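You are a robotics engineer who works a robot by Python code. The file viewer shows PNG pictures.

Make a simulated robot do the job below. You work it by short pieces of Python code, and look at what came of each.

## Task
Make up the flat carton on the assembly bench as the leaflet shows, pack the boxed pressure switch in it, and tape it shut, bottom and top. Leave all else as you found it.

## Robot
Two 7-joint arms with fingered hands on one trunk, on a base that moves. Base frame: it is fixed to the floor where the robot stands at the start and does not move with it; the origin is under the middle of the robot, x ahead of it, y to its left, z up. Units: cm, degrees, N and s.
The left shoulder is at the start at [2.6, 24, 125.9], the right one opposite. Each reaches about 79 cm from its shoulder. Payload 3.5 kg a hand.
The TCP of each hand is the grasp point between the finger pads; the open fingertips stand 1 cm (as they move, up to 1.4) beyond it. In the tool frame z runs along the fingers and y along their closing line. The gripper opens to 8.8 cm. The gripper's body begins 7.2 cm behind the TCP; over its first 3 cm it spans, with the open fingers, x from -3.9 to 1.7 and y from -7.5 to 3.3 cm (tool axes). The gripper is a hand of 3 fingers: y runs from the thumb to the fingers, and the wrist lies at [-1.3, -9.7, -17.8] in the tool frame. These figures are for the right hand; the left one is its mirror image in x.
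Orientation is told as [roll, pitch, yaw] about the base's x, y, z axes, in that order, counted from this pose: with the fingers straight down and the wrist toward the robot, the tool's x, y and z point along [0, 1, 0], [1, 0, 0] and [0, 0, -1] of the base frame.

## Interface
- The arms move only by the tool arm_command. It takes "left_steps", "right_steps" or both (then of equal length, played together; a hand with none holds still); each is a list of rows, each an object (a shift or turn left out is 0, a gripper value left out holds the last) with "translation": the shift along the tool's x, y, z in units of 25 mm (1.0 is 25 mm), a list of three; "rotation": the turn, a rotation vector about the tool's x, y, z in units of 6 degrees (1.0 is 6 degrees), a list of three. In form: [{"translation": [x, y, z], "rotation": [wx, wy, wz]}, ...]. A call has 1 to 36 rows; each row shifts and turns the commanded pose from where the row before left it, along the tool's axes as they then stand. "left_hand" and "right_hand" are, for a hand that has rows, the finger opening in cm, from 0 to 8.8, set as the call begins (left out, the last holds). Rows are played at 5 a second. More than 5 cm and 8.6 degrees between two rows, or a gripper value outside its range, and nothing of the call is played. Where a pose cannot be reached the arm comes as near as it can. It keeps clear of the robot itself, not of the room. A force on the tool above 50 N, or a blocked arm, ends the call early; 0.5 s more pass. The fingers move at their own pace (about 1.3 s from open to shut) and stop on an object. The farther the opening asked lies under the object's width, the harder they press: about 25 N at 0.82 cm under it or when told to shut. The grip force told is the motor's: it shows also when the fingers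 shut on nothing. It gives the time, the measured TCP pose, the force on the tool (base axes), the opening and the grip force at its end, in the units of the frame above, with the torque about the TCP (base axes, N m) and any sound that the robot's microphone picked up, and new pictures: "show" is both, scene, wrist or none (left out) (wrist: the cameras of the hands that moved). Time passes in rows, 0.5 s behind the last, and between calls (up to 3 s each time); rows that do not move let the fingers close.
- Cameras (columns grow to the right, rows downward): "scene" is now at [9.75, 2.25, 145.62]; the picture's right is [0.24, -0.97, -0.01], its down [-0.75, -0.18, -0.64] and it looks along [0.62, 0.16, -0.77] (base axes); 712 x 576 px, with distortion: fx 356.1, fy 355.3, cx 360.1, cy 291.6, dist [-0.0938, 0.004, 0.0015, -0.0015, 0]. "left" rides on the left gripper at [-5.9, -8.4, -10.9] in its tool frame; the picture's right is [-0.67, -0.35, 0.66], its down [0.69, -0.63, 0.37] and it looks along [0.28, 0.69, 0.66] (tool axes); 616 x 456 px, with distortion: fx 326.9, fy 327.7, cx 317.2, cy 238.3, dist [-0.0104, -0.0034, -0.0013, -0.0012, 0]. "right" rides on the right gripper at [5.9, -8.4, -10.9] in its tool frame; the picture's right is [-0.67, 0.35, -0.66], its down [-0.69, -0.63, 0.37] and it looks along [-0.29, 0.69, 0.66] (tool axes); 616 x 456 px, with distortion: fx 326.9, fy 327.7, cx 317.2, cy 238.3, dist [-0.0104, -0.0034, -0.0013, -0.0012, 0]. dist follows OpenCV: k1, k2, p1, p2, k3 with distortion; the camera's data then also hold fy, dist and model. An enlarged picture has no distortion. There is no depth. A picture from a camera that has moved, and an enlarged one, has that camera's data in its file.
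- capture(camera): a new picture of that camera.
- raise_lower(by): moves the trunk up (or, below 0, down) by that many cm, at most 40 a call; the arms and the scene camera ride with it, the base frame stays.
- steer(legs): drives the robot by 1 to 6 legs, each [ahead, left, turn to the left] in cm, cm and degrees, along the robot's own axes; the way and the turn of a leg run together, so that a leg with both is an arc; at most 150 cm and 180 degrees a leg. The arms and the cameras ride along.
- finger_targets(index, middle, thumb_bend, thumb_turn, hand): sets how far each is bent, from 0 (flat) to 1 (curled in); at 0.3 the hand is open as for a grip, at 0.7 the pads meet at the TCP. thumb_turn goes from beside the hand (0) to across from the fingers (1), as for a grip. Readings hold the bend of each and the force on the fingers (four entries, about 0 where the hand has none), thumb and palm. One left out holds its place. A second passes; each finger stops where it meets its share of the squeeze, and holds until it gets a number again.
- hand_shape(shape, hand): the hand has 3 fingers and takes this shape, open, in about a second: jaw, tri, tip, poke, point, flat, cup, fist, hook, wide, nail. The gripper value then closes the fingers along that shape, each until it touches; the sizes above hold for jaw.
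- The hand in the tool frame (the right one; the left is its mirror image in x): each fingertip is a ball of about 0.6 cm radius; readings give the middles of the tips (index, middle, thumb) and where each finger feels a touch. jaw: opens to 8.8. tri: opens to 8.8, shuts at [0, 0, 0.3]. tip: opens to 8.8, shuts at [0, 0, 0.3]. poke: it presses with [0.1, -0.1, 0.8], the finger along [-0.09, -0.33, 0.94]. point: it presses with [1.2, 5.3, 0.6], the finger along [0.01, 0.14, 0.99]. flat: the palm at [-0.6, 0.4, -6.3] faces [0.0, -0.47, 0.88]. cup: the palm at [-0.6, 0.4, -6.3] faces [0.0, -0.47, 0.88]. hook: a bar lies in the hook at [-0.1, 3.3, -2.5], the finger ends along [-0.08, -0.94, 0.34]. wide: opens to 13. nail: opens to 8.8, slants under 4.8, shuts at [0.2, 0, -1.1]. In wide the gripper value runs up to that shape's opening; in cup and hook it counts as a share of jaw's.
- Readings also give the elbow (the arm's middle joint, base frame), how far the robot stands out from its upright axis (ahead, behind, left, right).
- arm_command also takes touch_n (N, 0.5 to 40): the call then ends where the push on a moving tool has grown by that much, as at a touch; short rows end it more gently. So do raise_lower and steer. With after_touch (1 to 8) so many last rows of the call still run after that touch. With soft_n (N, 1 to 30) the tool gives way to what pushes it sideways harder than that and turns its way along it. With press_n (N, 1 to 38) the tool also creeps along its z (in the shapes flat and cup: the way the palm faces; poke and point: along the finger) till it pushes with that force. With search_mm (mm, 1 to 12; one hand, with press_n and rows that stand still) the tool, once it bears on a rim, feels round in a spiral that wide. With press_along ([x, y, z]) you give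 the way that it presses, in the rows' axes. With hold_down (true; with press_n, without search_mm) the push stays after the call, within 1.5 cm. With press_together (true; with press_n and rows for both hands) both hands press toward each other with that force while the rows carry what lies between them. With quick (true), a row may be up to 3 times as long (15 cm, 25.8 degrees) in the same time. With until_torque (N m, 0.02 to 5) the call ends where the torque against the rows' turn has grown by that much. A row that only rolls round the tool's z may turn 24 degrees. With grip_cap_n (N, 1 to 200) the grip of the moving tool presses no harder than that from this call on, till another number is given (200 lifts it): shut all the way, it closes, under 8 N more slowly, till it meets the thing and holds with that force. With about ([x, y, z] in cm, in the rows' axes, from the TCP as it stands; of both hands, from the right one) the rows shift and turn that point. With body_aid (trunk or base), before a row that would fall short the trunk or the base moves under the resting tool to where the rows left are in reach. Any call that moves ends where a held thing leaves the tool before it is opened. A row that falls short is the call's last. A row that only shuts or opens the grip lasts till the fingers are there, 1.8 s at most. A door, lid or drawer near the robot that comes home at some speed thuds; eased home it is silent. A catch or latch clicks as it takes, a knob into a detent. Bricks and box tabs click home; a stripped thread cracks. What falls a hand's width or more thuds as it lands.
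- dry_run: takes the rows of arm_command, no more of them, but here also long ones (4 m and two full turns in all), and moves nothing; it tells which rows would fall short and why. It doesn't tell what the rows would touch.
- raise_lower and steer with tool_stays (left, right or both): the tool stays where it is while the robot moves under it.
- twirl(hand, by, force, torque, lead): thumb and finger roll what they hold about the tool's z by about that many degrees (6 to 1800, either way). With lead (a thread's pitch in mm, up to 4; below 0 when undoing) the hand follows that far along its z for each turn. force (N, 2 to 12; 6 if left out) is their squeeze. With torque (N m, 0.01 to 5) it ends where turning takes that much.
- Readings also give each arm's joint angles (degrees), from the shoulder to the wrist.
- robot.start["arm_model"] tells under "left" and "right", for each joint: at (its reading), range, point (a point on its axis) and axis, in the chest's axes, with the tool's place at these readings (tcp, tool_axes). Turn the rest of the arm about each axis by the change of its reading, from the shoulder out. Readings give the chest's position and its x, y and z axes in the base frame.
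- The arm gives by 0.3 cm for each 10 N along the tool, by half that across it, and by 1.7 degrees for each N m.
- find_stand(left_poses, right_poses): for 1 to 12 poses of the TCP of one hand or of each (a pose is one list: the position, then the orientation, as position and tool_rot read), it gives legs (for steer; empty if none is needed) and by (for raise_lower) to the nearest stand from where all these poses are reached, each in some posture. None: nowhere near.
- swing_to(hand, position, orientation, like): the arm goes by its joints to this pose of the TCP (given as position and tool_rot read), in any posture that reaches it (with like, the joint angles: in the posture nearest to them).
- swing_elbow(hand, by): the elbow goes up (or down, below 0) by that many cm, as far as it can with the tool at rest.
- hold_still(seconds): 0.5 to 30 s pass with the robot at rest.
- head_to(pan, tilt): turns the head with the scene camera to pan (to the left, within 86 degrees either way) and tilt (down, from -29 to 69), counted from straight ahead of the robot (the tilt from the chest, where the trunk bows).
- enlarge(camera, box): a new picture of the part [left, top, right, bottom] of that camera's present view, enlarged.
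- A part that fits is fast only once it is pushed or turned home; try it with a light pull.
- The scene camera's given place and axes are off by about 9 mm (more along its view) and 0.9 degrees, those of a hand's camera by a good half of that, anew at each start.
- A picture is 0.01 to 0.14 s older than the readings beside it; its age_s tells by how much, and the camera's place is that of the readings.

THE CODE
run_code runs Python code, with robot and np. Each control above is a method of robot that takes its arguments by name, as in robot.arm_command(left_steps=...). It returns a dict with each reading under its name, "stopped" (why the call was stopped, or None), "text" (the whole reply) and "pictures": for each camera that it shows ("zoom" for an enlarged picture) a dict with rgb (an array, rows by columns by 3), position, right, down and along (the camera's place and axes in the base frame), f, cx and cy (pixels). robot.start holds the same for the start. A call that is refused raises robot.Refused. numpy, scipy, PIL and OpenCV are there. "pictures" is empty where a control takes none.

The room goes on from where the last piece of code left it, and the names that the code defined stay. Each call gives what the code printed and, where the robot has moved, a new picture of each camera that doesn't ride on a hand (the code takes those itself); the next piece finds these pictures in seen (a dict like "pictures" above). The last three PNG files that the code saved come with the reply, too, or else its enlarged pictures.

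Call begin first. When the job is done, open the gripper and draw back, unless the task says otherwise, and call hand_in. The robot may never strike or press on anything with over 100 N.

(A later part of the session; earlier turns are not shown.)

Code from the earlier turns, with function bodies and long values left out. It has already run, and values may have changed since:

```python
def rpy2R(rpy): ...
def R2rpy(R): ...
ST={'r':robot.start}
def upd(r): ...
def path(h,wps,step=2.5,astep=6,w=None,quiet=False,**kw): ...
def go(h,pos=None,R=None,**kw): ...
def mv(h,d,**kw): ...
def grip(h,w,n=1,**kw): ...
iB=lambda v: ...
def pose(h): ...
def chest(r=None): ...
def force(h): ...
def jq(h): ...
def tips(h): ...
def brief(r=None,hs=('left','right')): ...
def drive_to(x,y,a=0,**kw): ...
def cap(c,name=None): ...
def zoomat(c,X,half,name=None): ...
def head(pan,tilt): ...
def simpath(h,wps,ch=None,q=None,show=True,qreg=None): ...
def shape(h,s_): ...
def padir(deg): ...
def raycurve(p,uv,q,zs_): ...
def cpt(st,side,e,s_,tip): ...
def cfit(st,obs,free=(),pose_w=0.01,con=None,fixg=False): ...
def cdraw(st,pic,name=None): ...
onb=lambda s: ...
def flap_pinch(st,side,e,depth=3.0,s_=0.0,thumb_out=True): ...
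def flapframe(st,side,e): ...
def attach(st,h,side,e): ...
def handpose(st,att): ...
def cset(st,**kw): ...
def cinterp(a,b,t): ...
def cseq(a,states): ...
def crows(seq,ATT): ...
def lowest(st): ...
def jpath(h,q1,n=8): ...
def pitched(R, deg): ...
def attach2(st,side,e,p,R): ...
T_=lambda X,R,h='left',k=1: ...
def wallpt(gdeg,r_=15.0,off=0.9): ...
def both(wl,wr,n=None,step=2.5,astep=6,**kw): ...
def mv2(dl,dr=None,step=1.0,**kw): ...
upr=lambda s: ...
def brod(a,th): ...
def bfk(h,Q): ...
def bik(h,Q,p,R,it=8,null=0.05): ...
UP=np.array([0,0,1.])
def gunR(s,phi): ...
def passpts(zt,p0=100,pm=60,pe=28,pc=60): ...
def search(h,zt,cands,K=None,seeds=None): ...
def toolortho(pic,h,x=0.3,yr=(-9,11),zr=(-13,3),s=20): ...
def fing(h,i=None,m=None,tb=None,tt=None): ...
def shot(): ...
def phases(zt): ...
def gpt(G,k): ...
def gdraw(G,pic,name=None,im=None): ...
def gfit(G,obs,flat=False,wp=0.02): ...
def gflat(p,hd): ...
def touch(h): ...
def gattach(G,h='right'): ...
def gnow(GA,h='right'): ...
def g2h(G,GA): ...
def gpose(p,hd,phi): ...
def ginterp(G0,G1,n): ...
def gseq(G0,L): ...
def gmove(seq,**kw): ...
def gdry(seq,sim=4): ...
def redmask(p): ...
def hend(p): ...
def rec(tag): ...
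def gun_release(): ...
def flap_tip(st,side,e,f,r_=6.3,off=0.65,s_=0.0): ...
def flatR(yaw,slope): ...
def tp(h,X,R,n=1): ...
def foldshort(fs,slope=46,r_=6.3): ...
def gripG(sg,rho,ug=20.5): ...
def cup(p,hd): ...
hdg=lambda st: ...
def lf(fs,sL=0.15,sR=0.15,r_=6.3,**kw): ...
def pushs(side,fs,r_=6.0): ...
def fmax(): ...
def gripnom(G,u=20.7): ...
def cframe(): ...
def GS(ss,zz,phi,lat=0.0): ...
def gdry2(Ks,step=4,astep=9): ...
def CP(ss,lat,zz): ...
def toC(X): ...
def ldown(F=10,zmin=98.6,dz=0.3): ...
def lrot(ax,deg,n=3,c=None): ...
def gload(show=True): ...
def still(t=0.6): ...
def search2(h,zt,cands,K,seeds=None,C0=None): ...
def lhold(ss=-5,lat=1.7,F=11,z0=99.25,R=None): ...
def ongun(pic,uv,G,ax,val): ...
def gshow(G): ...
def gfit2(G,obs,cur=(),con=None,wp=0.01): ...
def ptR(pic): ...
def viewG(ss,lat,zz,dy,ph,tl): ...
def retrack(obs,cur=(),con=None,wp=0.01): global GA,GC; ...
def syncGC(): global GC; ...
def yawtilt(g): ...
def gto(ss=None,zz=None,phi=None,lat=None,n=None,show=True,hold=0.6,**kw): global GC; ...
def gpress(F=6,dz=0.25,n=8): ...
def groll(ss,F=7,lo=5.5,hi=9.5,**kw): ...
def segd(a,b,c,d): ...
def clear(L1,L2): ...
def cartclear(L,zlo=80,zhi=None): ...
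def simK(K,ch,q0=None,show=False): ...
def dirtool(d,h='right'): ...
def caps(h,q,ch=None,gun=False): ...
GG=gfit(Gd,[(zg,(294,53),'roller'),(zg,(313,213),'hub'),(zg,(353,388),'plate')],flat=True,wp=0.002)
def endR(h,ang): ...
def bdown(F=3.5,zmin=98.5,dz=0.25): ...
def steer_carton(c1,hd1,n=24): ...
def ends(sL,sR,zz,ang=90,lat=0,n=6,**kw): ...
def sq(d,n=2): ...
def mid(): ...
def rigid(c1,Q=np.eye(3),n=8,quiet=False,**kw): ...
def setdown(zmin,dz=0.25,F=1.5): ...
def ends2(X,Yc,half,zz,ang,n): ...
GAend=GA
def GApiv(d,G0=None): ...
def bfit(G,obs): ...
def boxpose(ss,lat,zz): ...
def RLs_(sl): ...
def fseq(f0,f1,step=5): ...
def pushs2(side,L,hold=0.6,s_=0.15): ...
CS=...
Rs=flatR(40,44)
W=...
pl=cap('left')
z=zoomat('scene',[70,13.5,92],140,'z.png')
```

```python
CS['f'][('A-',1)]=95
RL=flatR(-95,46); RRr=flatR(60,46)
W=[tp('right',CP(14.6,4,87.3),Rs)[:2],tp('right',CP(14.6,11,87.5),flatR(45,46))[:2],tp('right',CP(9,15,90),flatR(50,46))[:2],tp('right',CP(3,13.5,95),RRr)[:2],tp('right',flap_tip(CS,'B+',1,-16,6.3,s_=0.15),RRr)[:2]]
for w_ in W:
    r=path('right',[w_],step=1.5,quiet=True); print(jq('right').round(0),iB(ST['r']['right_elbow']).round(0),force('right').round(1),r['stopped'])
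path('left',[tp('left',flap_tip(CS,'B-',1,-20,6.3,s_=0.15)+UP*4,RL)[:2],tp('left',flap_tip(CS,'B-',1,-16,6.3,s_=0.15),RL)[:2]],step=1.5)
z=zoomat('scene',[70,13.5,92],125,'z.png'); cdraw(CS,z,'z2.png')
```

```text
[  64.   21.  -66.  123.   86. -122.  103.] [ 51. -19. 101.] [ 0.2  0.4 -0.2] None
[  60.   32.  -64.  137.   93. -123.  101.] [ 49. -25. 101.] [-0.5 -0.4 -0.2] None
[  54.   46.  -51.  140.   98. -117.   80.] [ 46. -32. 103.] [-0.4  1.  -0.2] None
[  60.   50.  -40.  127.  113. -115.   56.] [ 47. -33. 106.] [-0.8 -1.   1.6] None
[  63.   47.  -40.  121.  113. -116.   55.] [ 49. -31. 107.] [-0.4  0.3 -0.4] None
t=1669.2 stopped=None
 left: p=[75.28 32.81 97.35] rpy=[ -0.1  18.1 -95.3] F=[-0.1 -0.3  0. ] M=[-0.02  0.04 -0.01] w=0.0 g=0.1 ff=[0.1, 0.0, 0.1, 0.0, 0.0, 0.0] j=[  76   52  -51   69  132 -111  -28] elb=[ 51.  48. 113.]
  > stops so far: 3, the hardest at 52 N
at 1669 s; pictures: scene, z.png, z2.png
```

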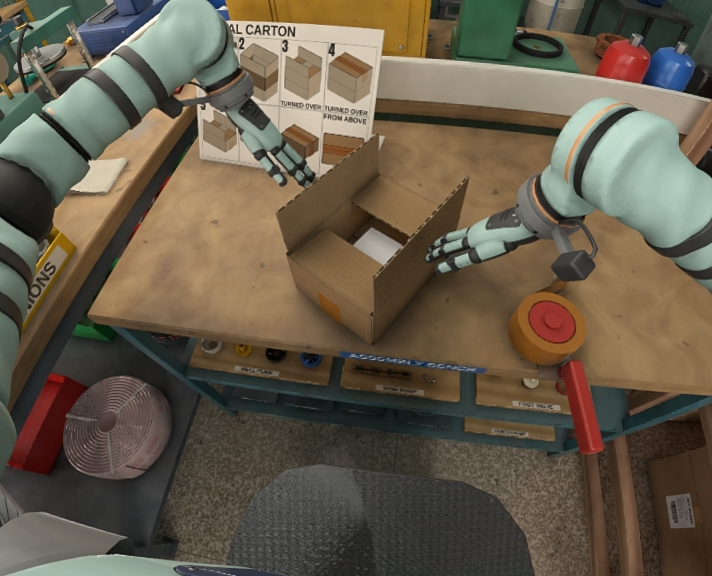

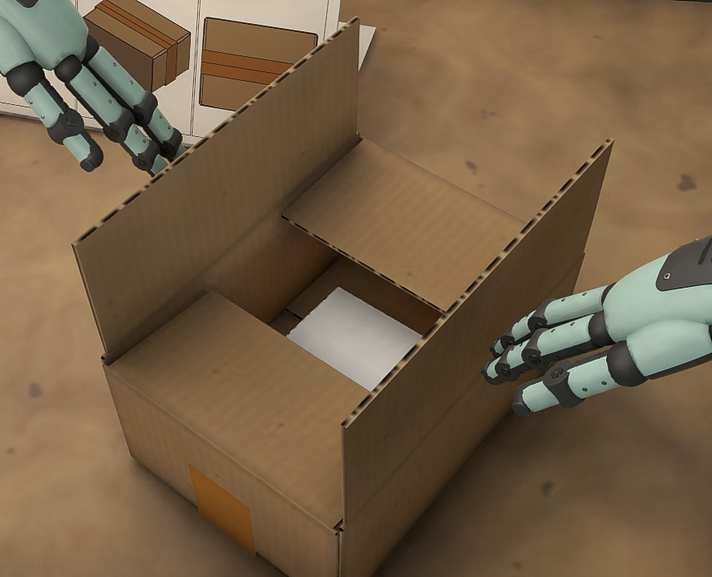

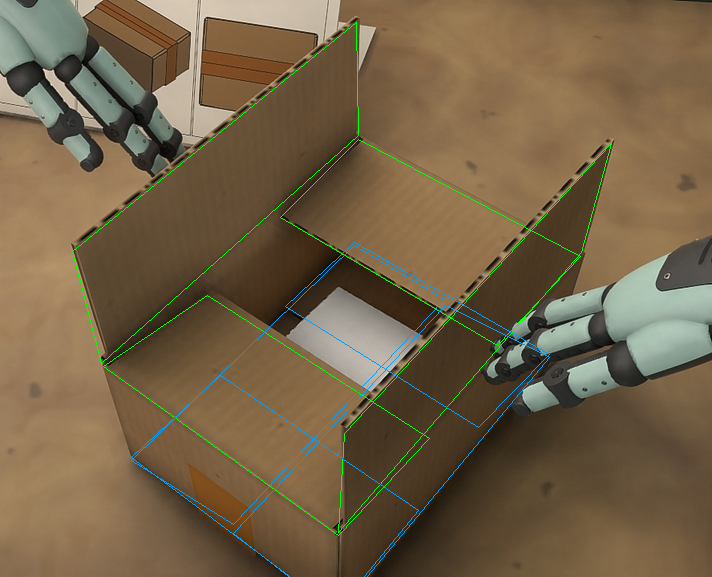

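```python
def lf2(fs,**kw):
    both([tp('left',flap_tip(CS,'B-',1,f,6.3,s_=0.15),RL) for f in fs],[tp('right',flap_tip(CS,'B+',1,f,6.3,s_=0.15),RRr) for f in fs],quiet=True,**kw); still(0.6)
    c,a_,b_,hd_=cframe(); T=np.array([a_,b_,UP]); print(fs[-1],(T@force('left')).round(1),(T@force('right')).round(1),toC(tips('left')[1]).round(1),toC(tips('right')[1]).round(1)); return max(np.linalg.norm(force('left')),np.linalg.norm(force('right')))
for a,b in((-16,12),(12,32),(32,52),(52,70)):
    if lf2(list(np.linspace(a,b,7)[1:]))>12: break
z=zoomat('scene',[70,13.5,90],125,'z.png'); cdraw(cset(CS,f={('B+',1):b,('B-',1):b}),z,'z2.png')
```

```text
12.0 [ 0.1 -4.6  0.5] [ 0.3  5.2 -0.6] [ 1.7 -8.1 96.2] [ 2.1  8.5 96.2]
32.0 [-0.2 -5.9  2.1] [-0.6  4.5  2.3] [ 1.5 -6.1 96.1] [ 2.2  4.8 96.6]
52.0 [-0.2 -3.7  2.9] [-0.8  1.1  4.2] [ 1.4 -3.7 94.8] [ 2.3  4.4 94.7]
70.0 [-0.7 -1.3  3.7] [-0.1  1.   4.1] [ 1.6 -2.8 93. ] [ 2.4  3.2 92.8]
at 1678 s; pictures: scene, z.png, z2.png
```

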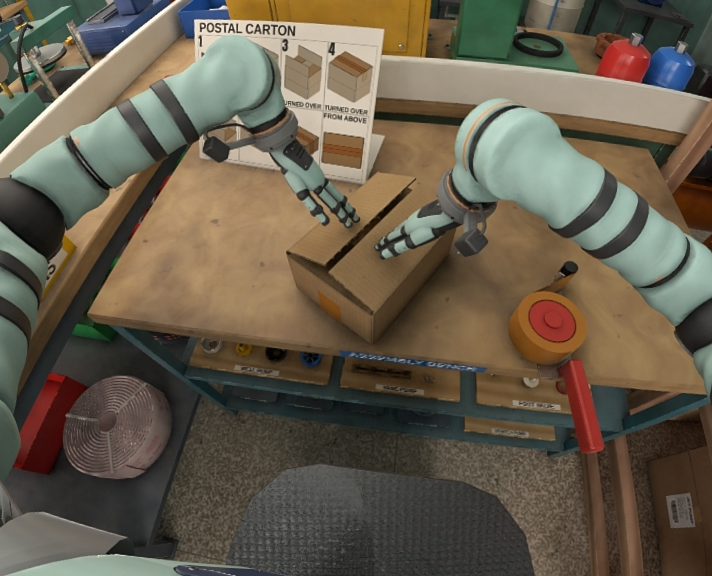

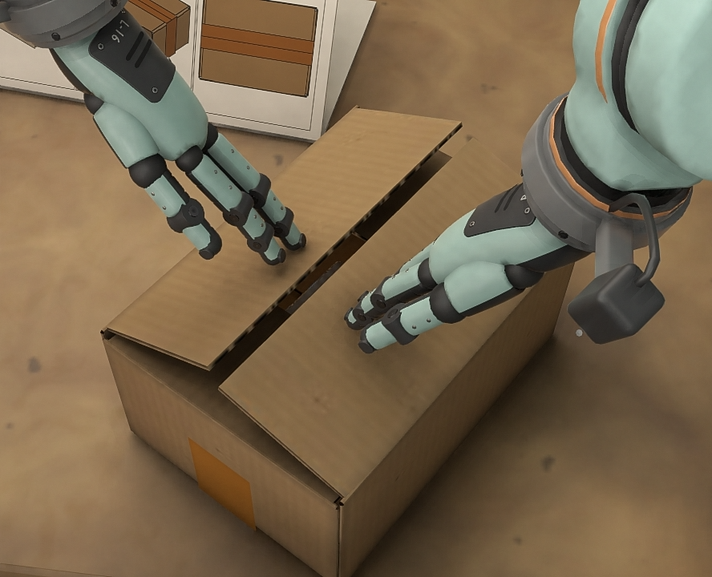

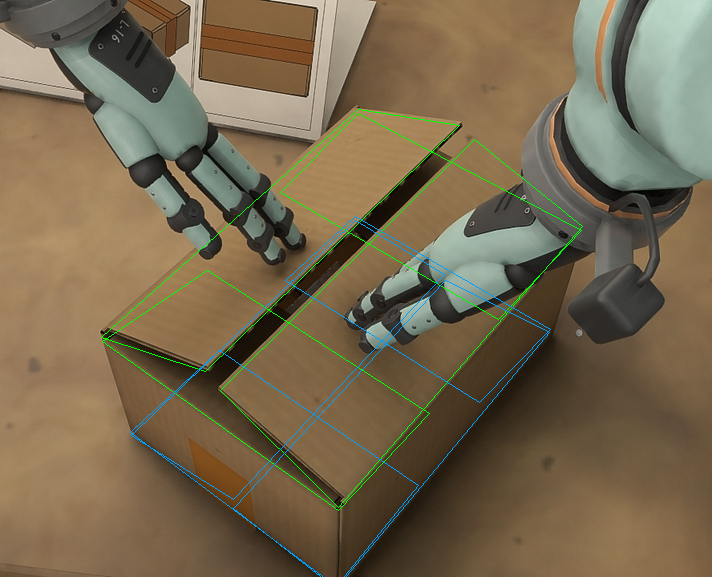

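```python
lf2([74,78,82,85])
for f in (87,89,91,92.5):
    if lf2([f,f])>9: break
print(toC(tips('left')).round(2),toC(tips('right')).round(2))
z=zoomat('scene',[70,13.5,88],115,'z.png'); cdraw(cset(CS,f={('B+',1):90,('B-',1):90}),z,'z2.png')
```

```text
85 [-1.  -1.3  3.5] [-0.1  2.1  3.8] [ 1.5 -2.2 91.5] [ 2.   2.3 91.6]
87 [0.1 1.1 3.7] [-0.8 -1.9  2.7] [ 1.5 -2.3 91.2] [ 2.1  2.3 91.5]
89 [-0.2  1.   1.9] [-0.1 -2.7  5. ] [ 1.5 -2.1 91. ] [ 2.   2.5 90.9]
91 [-1.   1.8  4.6] [-0.9 -0.3  3.5] [ 1.6 -2.2 90.9] [ 2.2  2.2 90.8]
92.5 [ 0.6 -0.1  8.5] [-1.   0.8  5.2] [ 1.6 -2.3 90.8] [ 2.3  2.5 90.7]
[[ 3.63 -2.11 91.48]
 [ 1.59 -2.32 90.79]
 [ 6.86 -3.65 94.15]] [[ 4.1   3.08 91.44]
 [ 2.31  2.46 90.68]
 [ 6.51  5.68 94.19]]
at 1686 s; pictures: scene, z.png, z2.png
```

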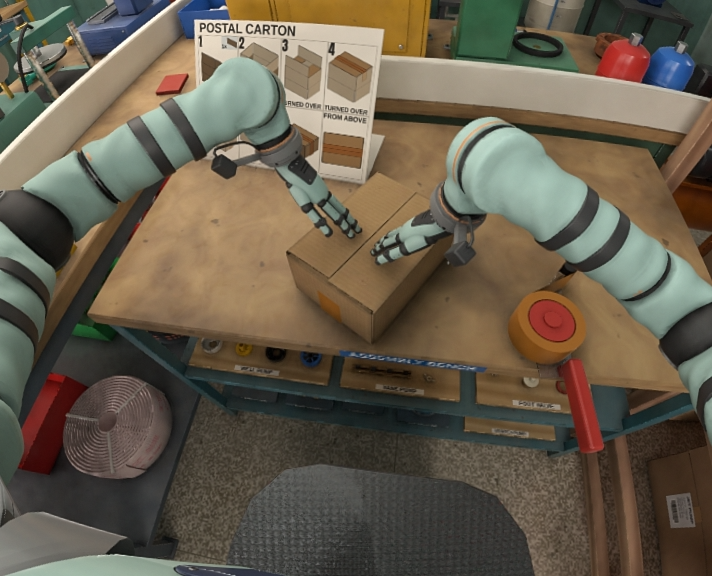

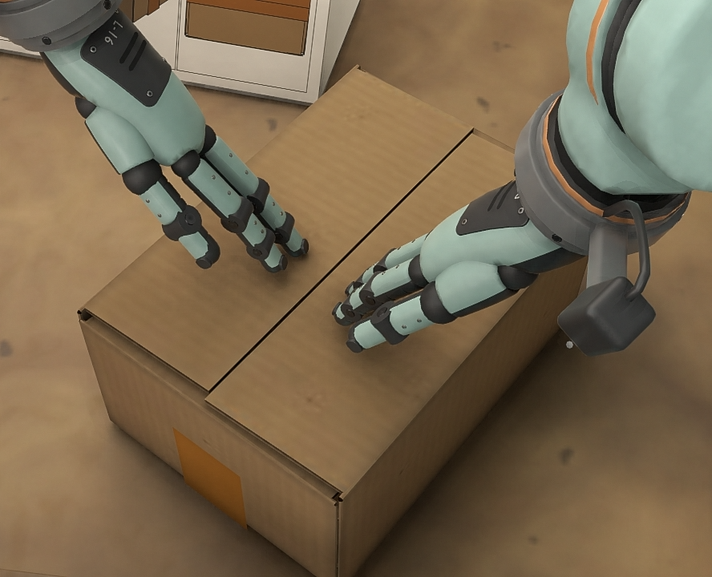

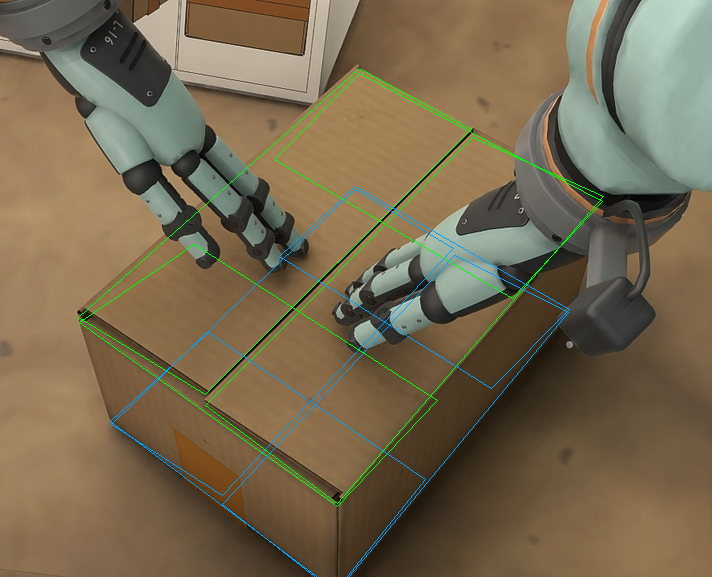

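```python
still(1.0)
CS=cfit(CS,[(z,(80,314),('B-',1,1,0)),(z,(359,66),('B-',1,-1,0)),(z,(340,500),('B+',1,1,0)),(z,(110,421),('B-',-1,1,0))],con=upr,fixg=True); print(hdg(CS))
lf2([88,84,78,72,66,58])
both([(pose('left')[0]+[0,4,6],None,5)],[(pose('right')[0]+[-1,-4,6],None,5)])
zt=90.4
import linecache
keys=sorted([k for k in linecache.cache if k.startswith('code')],key=lambda k:int(k[4:])); print(len(keys),keys[-1])
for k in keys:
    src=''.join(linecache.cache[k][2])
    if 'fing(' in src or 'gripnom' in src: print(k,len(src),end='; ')
```

```text
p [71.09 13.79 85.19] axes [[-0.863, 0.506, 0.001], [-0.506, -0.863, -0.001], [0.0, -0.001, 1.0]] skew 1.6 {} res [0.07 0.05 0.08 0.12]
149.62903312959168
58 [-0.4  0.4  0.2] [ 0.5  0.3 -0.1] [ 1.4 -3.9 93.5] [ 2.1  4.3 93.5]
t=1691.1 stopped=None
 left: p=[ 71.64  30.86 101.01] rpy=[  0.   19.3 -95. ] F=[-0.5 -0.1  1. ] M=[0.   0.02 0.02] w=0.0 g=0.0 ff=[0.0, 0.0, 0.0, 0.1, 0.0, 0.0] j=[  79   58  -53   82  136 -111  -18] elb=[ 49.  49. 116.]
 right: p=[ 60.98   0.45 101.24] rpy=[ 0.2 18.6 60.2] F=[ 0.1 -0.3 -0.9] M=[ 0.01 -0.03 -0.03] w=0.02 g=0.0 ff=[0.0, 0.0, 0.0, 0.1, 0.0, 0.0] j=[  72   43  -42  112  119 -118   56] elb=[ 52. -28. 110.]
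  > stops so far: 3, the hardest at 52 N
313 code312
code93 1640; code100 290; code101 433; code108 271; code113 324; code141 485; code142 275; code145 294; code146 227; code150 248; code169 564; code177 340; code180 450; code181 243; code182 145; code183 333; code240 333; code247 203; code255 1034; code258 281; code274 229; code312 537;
at 1691 s; pictures: scene
```

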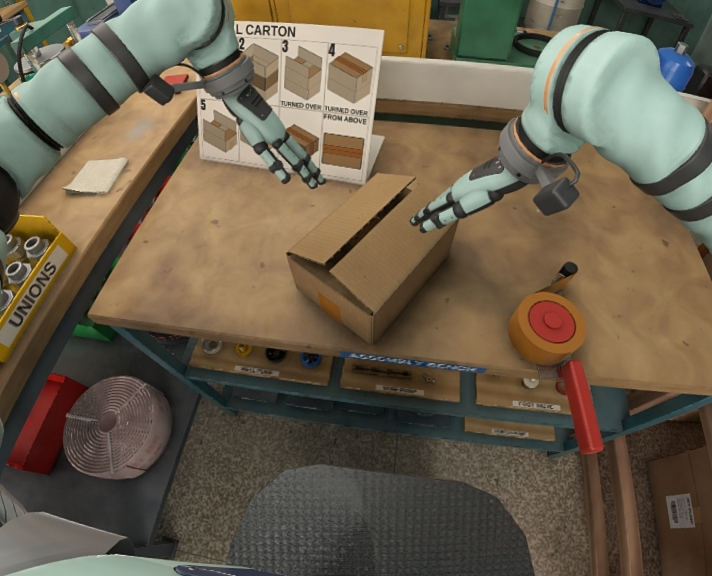

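```python
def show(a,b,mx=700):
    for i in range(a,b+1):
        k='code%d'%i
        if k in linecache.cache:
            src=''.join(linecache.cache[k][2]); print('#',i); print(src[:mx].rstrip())
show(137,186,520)
```

```text
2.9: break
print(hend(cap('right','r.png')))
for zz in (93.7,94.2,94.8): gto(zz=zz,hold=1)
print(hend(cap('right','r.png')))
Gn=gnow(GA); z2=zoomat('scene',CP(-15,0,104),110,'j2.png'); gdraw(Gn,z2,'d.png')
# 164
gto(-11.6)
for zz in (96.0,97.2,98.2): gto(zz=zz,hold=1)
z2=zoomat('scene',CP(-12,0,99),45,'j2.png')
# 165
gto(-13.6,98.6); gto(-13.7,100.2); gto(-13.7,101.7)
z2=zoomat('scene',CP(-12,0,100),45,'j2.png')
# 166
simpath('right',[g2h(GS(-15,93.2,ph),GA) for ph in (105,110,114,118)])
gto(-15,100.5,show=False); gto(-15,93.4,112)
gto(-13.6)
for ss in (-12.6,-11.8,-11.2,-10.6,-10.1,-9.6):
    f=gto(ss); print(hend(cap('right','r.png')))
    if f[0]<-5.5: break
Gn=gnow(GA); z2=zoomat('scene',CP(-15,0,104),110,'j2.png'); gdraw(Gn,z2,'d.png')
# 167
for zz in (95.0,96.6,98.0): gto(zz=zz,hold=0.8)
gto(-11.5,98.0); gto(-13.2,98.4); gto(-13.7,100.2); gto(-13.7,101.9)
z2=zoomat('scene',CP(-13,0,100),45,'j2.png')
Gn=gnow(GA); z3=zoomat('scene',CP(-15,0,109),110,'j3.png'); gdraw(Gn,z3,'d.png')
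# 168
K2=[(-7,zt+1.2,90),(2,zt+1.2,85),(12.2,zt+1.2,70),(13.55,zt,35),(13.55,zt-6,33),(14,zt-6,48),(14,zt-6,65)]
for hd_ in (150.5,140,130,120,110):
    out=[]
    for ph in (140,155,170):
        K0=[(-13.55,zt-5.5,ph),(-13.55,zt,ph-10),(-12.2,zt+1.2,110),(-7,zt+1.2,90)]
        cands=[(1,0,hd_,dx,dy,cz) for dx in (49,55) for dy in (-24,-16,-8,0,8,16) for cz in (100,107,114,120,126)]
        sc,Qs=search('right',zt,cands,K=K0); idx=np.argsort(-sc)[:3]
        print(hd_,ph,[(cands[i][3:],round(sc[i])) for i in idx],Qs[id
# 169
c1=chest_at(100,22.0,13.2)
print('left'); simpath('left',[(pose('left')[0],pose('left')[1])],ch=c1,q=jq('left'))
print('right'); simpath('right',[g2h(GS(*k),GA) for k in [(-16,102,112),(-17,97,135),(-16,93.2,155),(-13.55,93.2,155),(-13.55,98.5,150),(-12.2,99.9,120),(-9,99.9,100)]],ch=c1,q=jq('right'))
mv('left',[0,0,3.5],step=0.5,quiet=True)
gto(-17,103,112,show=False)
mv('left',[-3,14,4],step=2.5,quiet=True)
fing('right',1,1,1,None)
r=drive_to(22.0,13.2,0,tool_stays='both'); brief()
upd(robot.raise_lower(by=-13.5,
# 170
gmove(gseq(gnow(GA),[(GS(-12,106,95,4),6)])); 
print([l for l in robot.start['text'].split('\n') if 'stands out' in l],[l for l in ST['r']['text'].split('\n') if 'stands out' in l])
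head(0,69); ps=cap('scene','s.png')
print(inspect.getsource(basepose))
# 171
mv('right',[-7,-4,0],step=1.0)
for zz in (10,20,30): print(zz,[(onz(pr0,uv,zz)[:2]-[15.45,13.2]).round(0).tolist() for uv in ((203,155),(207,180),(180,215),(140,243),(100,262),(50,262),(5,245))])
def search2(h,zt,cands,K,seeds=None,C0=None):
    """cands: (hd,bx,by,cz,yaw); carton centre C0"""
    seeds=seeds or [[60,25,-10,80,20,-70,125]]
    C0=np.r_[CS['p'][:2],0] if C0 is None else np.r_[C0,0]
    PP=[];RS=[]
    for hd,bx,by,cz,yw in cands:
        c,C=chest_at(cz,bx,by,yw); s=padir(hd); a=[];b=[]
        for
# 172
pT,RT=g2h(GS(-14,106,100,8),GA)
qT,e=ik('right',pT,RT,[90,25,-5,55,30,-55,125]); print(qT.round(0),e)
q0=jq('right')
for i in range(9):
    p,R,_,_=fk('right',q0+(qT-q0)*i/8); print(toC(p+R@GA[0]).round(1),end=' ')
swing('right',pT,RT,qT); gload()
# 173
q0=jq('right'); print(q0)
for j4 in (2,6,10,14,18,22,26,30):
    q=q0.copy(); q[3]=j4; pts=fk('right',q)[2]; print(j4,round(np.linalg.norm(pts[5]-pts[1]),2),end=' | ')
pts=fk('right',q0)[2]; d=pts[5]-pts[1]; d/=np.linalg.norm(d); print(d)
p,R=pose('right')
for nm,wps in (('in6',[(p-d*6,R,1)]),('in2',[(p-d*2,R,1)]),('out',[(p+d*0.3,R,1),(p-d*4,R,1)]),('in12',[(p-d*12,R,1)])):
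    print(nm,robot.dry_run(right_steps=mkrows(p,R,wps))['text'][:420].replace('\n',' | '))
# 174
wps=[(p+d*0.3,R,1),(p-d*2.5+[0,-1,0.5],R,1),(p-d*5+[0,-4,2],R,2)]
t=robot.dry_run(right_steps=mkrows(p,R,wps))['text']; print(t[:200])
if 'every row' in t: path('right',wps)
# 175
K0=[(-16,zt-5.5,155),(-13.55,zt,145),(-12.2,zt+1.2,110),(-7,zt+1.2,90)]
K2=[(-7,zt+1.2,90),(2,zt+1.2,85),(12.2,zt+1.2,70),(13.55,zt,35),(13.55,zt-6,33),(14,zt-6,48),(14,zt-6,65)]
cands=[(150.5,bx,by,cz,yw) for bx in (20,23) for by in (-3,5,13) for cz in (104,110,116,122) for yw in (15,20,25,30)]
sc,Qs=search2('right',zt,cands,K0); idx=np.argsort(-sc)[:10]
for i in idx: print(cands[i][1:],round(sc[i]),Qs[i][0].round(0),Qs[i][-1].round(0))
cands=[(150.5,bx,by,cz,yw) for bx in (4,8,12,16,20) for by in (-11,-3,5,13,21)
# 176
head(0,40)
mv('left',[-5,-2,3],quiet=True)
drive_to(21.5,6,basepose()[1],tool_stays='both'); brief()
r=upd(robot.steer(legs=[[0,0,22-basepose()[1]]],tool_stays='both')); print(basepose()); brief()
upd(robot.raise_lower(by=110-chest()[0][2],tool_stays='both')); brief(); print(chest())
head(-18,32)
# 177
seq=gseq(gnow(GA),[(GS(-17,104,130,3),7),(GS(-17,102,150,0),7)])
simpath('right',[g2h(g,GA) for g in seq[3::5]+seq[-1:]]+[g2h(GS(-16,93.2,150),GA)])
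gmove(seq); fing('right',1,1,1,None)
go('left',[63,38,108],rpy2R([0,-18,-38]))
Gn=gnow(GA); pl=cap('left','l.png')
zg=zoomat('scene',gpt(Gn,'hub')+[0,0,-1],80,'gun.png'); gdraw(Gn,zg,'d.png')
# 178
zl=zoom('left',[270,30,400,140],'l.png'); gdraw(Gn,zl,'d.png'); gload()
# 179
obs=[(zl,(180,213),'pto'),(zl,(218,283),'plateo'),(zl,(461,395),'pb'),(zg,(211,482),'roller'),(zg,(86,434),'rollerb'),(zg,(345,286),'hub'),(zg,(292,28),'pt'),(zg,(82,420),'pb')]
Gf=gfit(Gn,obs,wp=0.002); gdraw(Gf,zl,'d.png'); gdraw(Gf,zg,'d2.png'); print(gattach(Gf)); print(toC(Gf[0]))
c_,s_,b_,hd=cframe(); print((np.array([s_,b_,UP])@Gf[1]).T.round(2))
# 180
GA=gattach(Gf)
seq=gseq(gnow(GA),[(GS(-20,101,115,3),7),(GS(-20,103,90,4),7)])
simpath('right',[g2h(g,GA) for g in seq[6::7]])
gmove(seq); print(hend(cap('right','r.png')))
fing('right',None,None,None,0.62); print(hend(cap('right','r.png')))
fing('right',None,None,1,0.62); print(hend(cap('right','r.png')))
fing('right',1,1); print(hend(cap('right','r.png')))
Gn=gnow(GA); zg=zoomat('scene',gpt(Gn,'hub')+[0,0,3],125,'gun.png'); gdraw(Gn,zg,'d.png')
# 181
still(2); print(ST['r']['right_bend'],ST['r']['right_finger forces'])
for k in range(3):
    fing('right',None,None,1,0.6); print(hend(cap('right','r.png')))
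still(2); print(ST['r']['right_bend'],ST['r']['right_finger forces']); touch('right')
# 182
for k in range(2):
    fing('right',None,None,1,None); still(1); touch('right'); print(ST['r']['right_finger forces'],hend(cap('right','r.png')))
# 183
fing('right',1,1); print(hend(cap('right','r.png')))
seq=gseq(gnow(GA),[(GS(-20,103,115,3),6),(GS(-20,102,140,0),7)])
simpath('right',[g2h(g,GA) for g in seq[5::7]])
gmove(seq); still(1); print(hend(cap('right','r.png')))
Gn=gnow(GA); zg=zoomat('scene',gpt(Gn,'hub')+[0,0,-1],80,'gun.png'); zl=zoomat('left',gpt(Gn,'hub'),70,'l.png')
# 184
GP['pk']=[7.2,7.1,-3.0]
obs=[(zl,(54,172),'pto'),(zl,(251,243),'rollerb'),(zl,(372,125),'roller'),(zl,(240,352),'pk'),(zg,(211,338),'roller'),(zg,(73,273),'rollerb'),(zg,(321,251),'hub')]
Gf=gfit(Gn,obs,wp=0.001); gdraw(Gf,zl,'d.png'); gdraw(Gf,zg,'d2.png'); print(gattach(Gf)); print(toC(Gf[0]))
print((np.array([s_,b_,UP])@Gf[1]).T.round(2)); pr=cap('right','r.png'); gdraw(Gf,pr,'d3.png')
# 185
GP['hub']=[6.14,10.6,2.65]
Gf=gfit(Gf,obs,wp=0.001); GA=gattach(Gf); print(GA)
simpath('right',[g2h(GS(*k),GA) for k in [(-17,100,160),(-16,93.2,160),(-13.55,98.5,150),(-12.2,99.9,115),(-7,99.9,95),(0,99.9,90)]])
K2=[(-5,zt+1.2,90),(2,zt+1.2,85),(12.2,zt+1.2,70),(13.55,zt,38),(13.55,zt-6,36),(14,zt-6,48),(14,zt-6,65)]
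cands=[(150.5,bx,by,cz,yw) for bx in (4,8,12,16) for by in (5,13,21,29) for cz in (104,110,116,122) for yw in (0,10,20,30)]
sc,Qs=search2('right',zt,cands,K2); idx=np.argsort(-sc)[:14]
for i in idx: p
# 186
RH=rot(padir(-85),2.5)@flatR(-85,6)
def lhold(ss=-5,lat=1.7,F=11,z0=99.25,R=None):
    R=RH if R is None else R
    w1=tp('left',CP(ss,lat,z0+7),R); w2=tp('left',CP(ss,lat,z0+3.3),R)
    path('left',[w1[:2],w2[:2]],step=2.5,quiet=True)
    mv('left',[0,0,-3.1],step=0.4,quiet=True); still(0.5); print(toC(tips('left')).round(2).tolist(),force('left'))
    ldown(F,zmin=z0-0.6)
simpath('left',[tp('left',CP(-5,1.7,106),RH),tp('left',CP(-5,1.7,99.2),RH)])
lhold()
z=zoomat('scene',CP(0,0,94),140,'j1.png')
at 1691 s; pictures: none, as the robot has not moved
```

```python
GA=GAend
pg,Rg=gripnom(GG,21.2); print(pg,R2rpy(Rg))
both([([68,38,107],flatR(-70,25))],[([60,-14,103],rpy2R([0,5,80]))],quiet=True)
shape('right','jaw'); grip('right',6.5,2,grip_cap_n=200)
drive_to(15.3,13.2,0); upd(robot.raise_lower(by=114-chest()[0][2])); print(chest()[0])
head(-15,52)
simpath('right',[(pg+[0,0,11],Rg),(pg,Rg)])
go('right',pg+[0,0,11],Rg)
pr=cap('right'); gdraw(GG,pr,'r.png'); zg=zoomat('scene',gpt(GG,'hub')+[-4,0,-2],110); gdraw(GG,zg,'g.png')
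```

```text
[ 50.66 -19.02  78.4 ] [ 0.   -0.   95.45]
t=1695.1 stopped=None
 right: p=[ 60.17 -14.15 102.83] rpy=[ 0.2  5.2 79.6] F=[ 0.4 -0.4  0.2] M=[ 0.06 -0.01  0.02] w=6.66 g=0.0 ff=[0.1, 0.0, 0.0, 0.0, 0.0, 0.0] j=[  46   59  -11  115  136 -118   15] elb=[ 42. -38. 106.]
  > stops so far: 3, the hardest at 52 N
base (array([14.61, 13.1 ]), 0.1999999999999993) None
[ 16.62  13.   114.08]
   [ 50.66 -19.02  89.4 ] [ 14.  73.  -5. 114. 138. -98. -38.] err 0.0 m 26 elb [ 26. -40. 105.]
   [ 50.66 -19.02  78.4 ] [ 10.  59. -10. 105. 123. -98. -47.] err 0.0 m 39 elb [ 25. -36.  97.]
t=1701.3 stopped=None
 right: p=[ 50.53 -18.82  89.45] rpy=[ 0.   0.  95.5] F=[-0.3 -0.6 -0.6] M=[-0.02  0.    0.05] w=6.65 g=0.1 ff=[0.0, 0.1, 0.1, 0.1, 0.1, 0.0] j=[ 17  85 -16 115 141 -83 -48] elb=[ 27. -41. 111.]
  > stops so far: 3, the hardest at 52 N
at 1701 s; pictures: scene, r.png, g.png
```

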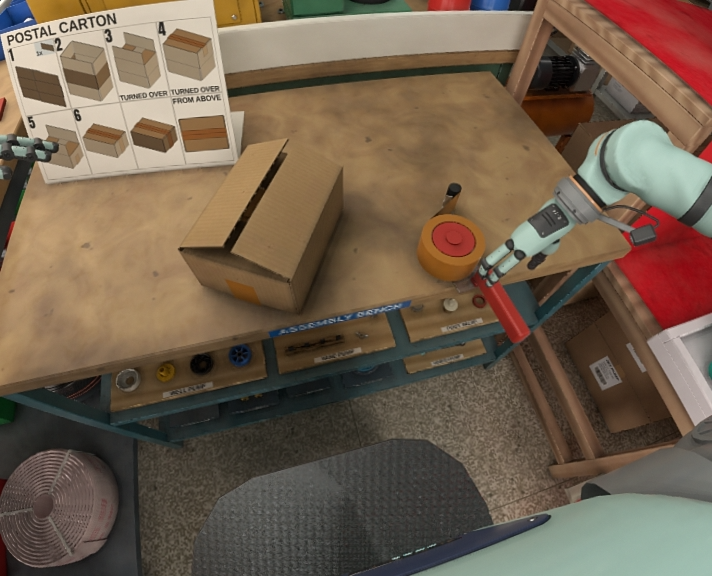

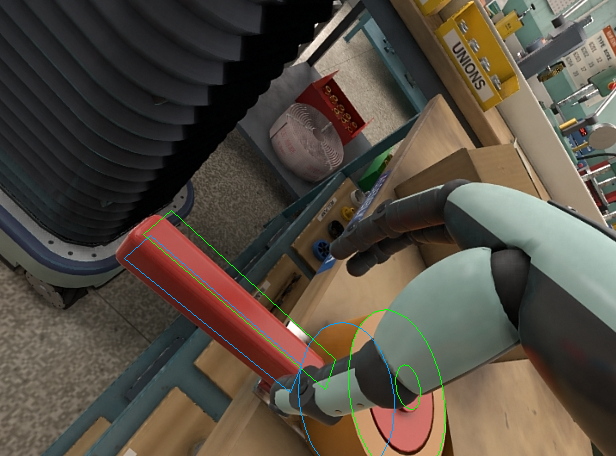

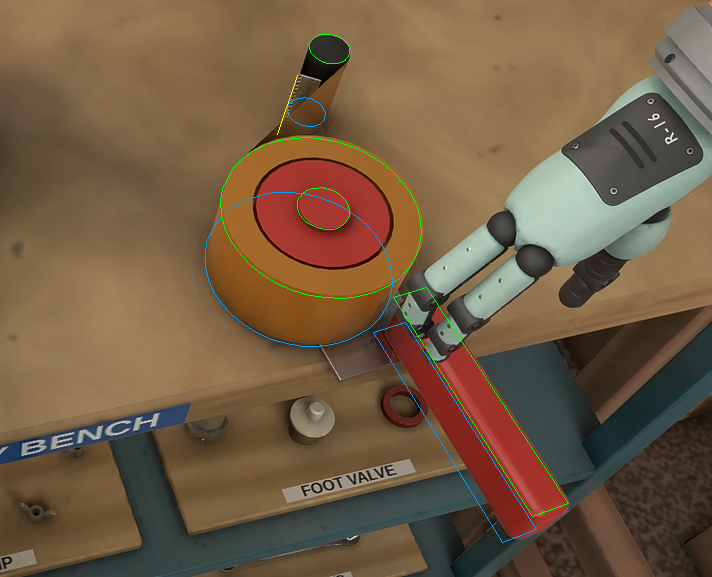

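```python
go('right',pg+[0,-0.2,2.0],Rg,step=1.5,touch_n=4)
go('right',pg+[0,-0.2,-0.8],Rg,step=0.3,touch_n=2.5)
still(1); brief(hs=('right',)); touch('right')
pr=cap('right','r.png'); zg=zoomat('scene',gpt(GG,'hub')+[-4,0,-2],110); gdraw(GG,zg,'g.png')
```

```text
t=1705.3 stopped=None
 right: p=[ 50.68 -18.94  80.19] rpy=[-0.  -0.1 95.5] F=[-0.6  0.3 -0.3] M=[-0.01  0.02 -0.02] w=6.65 g=0.2 ff=[0.1, 0.1, 0.1, 0.1, 0.0, 0.0] j=[ 15  74 -23 108 129 -81 -55] elb=[ 26. -39. 104.]
  > stops so far: 3, the hardest at 52 N
t=1707.5 stopped=stopped in row 8 (right hand): the force on the tool changed by as much as was asked; the commanded pose now lies on the row's line, as far along as the tool got
 right: p=[ 50.6  -19.35  78.49] rpy=[ 0.   0.  95.5] F=[0.1 0.4 1.5] M=[0.02 0.02 0.  ] w=6.65 g=0.0 ff=[0.0, 0.0, 0.1, 0.0, 0.1, 1.2] j=[ 15  72 -24 105 127 -80 -57] elb=[ 27. -39. 103.]
  > stops so far: 3, the hardest at 52 N
  > stopped in row 8 (right hand): the force on the tool changed by as much as was asked; the commanded pose now lies on the row's line, as far along as the tool got
t=1708.5 stopped=None
 right: p=[ 50.6  -19.35  78.49] rpy=[ 0.   0.  95.5] F=[-0.4 -0.9  1.4] M=[-0.01  0.02  0.01] w=6.65 g=0.1 ff=[0.0, 0.0, 0.0, 0.1, 0.1, 1.3] j=[ 15  72 -24 105 127 -80 -57] elb=[ 27. -39. 103.]
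  > stops so far: 3, the hardest at 52 N
[] [0.4, 0.4, 0.4, 0.99] [[0.51, 3.77, 0.47], [-0.96, 3.8, 0.4], [-0.03, -4.02, 0.31]]
at 1708 s; pictures: scene, r.png, g.png
```

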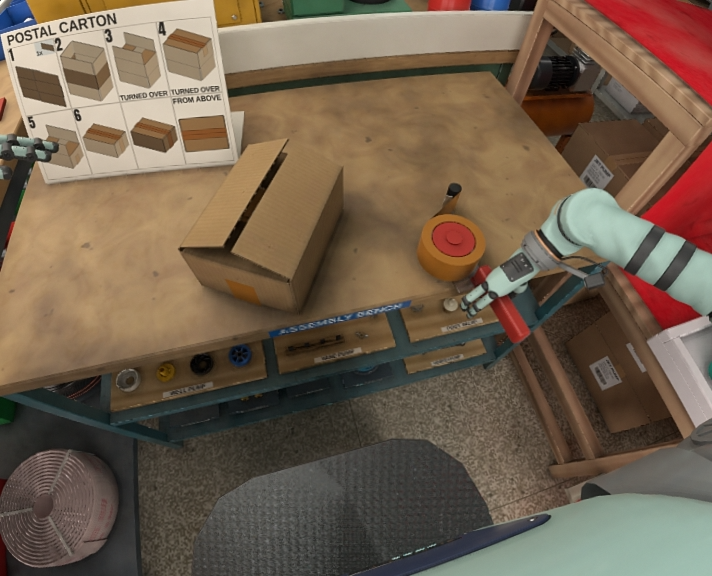

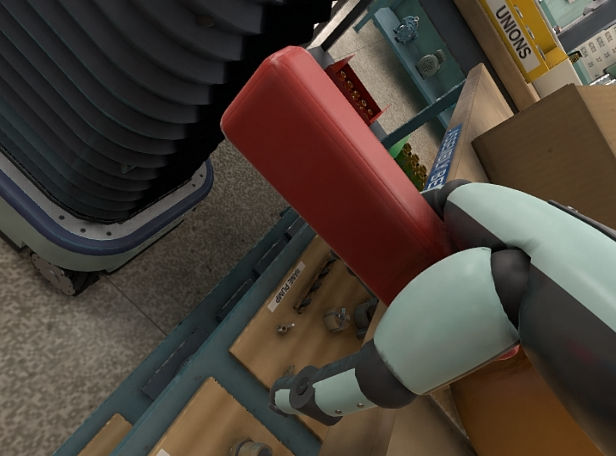

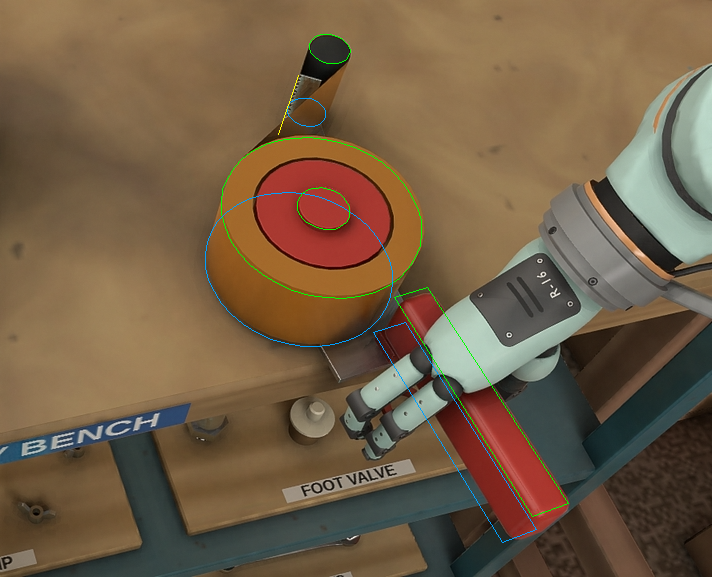

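```python
fing('right',1,1); fing('right',None,None,0.4,0.62); fing('right',None,None,1,None); fing('right',1,1); fing('right',None,None,1,None)
still(1); brief(hs=('right',)); touch('right'); pr0=cap('right','r0.png'); print(hend(pr0))
zg=zoomat('scene',gpt(GG,'hub')+[-4,0,-2],110); gdraw(GG,zg,'g.png')
```

```text
{'index': 1, 'middle': 1} -> [0.79, 0.79, 0.43, 0.99] [[0.43, -0.9, -0.96], [-0.79, -0.61, -1.37], [-0.03, -4.02, 0.31]] [2.5, 0.0, 0.0, 0.0, 0.0, 1.4]
{'thumb_bend': 0.4, 'thumb_turn': 0.62} -> [0.88, 0.91, 0.39, 0.92] [[0.23, -2.14, -2.55], [-0.81, -1.86, -3.3], [1.73, -3.92, 0.0]] [0.0, 10.5, 0.0, 0.0, 2.9, 8.8]
{'thumb_bend': 1} -> [0.9, 0.91, 0.4, 0.86] [[0.25, -2.31, -3.02], [-0.72, -1.78, -3.36], [2.42, -3.07, 0.01]] [3.3, 11.1, 0.0, 0.1, 7.2, 13.1]
{'index': 1, 'middle': 1} -> [0.88, 0.89, 0.41, 0.72] [[0.32, -1.65, -2.62], [-0.84, -1.37, -3.07], [3.97, -3.0, -0.57]] [0.0, 6.9, 0.0, 0.0, 3.8, 11.0]
{'thumb_bend': 1} -> [0.88, 0.88, 0.43, 0.66] [[0.32, -1.65, -2.62], [-0.84, -1.08, -3.06], [4.64, -2.67, -0.84]] [0.1, 7.0, 0.1, 0.0, 4.8, 11.7]
t=1714.8 stopped=None
 right: p=[ 50.64 -19.45  78.39] rpy=[-0.2 -0.1 95.2] F=[-0.3  0.6  0. ] M=[0.   0.02 0.07] w=3.3 g=11.4 ff=[0.2, 7.1, 0.1, 0.1, 4.8, 11.8] j=[ 14  72 -24 105 127 -80 -57] elb=[ 27. -39. 103.]
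  > stops so far: 3, the hardest at 52 N
['right_touch: [-, [-0.91, -1.15, -3.42], [1.38, -1.47, -6.9]]'] [0.88, 0.88, 0.43, 0.65] [[0.32, -1.65, -2.62], [-0.84, -1.08, -3.06], [4.64, -2.67, -0.84]]
[259.81  92.1 ]
at 1715 s; pictures: scene, r0.png, g.png
```

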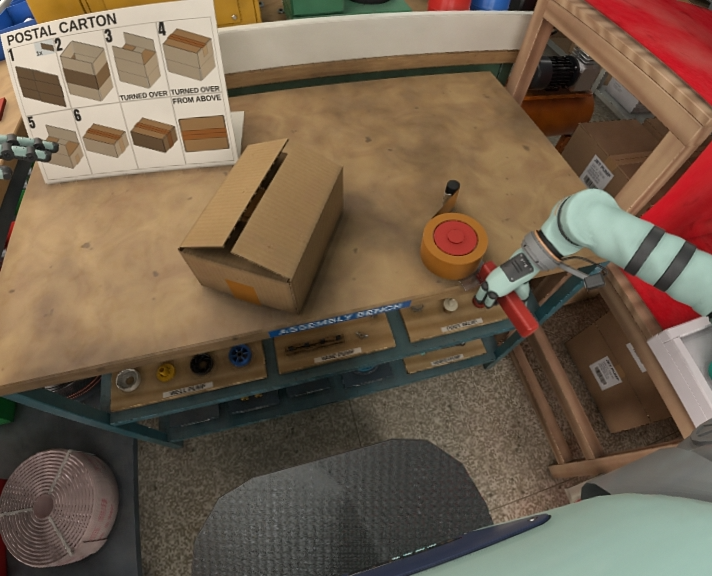

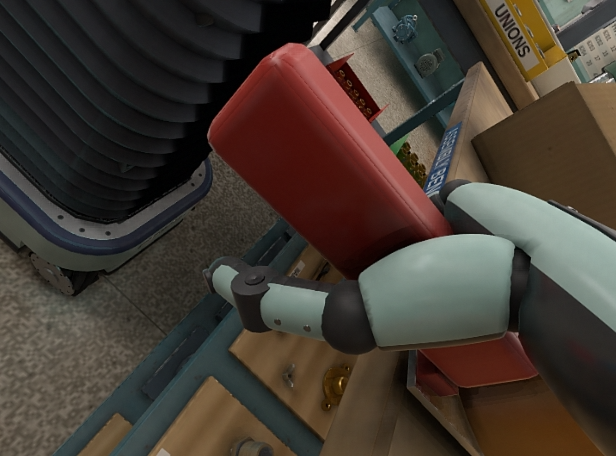

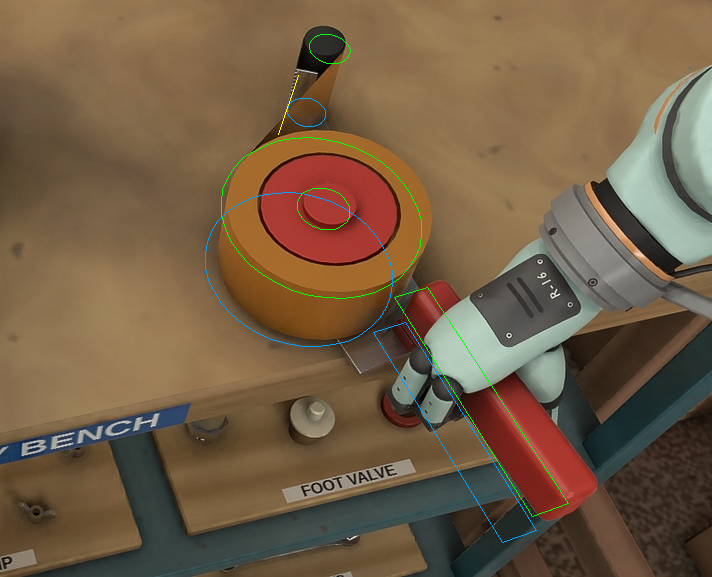

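```python
fing('right',None,None,None,0.58); still(1); touch('right'); print(ST['r']['right_finger forces'],hend(cap('right')))
for k in range(3):
    fing('right',None,None,1,None); still(1); touch('right'); print(ST['r']['right_finger forces'],hend(cap('right')))
    if ST['r']['right_bend'][2]>0.7: break
pr0=cap('right','r0.png'); zg=zoomat('scene',gpt(GG,'hub')+[-4,0,-2],110); gdraw(GG,zg,'g.png')
```

```text
{'thumb_turn': 0.58} -> [0.88, 0.87, 0.41, 0.55] [[0.32, -1.65, -2.62], [-0.92, -0.82, -2.86], [5.22, -2.35, -1.22]] [0.0, 7.2, 0.0, 0.0, 4.5, 10.3]
['right_touch: [-, [-0.94, -0.82, -3.26], [1.65, -1.33, -6.68]]'] [0.88, 0.87, 0.42, 0.61] [[0.32, -1.65, -2.62], [-0.92, -0.82, -2.86], [5.11, -2.36, -1.17]]
[0.0, 7.6, 0.1, 0.1, 4.2, 9.3] [262.03  91.06]
{'thumb_bend': 1} -> [0.88, 0.86, 0.43, 0.64] [[0.32, -1.65, -2.62], [-0.9, -0.51, -2.8], [4.74, -2.42, -0.91]] [0.2, 5.6, 0.0, 0.1, 4.0, 8.3]
['right_touch: [-, [-0.9, -0.51, -3.26], [1.47, -1.4, -6.73]]'] [0.88, 0.86, 0.43, 0.64] [[0.32, -1.65, -2.62], [-0.9, -0.51, -2.8], [4.74, -2.42, -0.91]]
[0.2, 5.8, 0.0, 0.0, 3.9, 8.2] [261.69  90.34]
{'thumb_bend': 1} -> [0.87, 0.86, 0.42, 0.67] [[0.32, -1.65, -2.62], [-0.87, -0.2, -2.88], [4.51, -2.34, -0.71]] [0.2, 5.4, 0.0, 0.0, 4.6, 8.7]
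['right_touch: [-, [-0.94, -0.12, -3.23], [1.5, -1.36, -6.71]]'] [0.87, 0.85, 0.42, 0.67] [[0.32, -1.65, -2.62], [-0.87, -0.2, -2.88], [4.55, -2.27, -0.74]]
[0.2, 5.4, 0.1, 0.0, 4.6, 8.6] [261.09  91.34]
{'thumb_bend': 1} -> [0.87, 0.85, 0.45, 0.7] [[0.26, -1.31, -2.52], [-0.87, -0.01, -2.79], [4.21, -2.47, -0.55]] [0.1, 5.9, 0.1, 0.0, 2.2, 6.2]
['right_touch: [-, [-0.87, -0.02, -3.17], [1.46, -1.42, -6.72]]'] [0.87, 0.85, 0.44, 0.69] [[0.26, -1.31, -2.52], [-0.87, -0.01, -2.79], [4.21, -2.47, -0.73]]
[0.0, 5.8, 0.0, 0.0, 2.1, 6.2] [260.58  91.49]
at 1723 s; pictures: scene, r0.png, g.png
```

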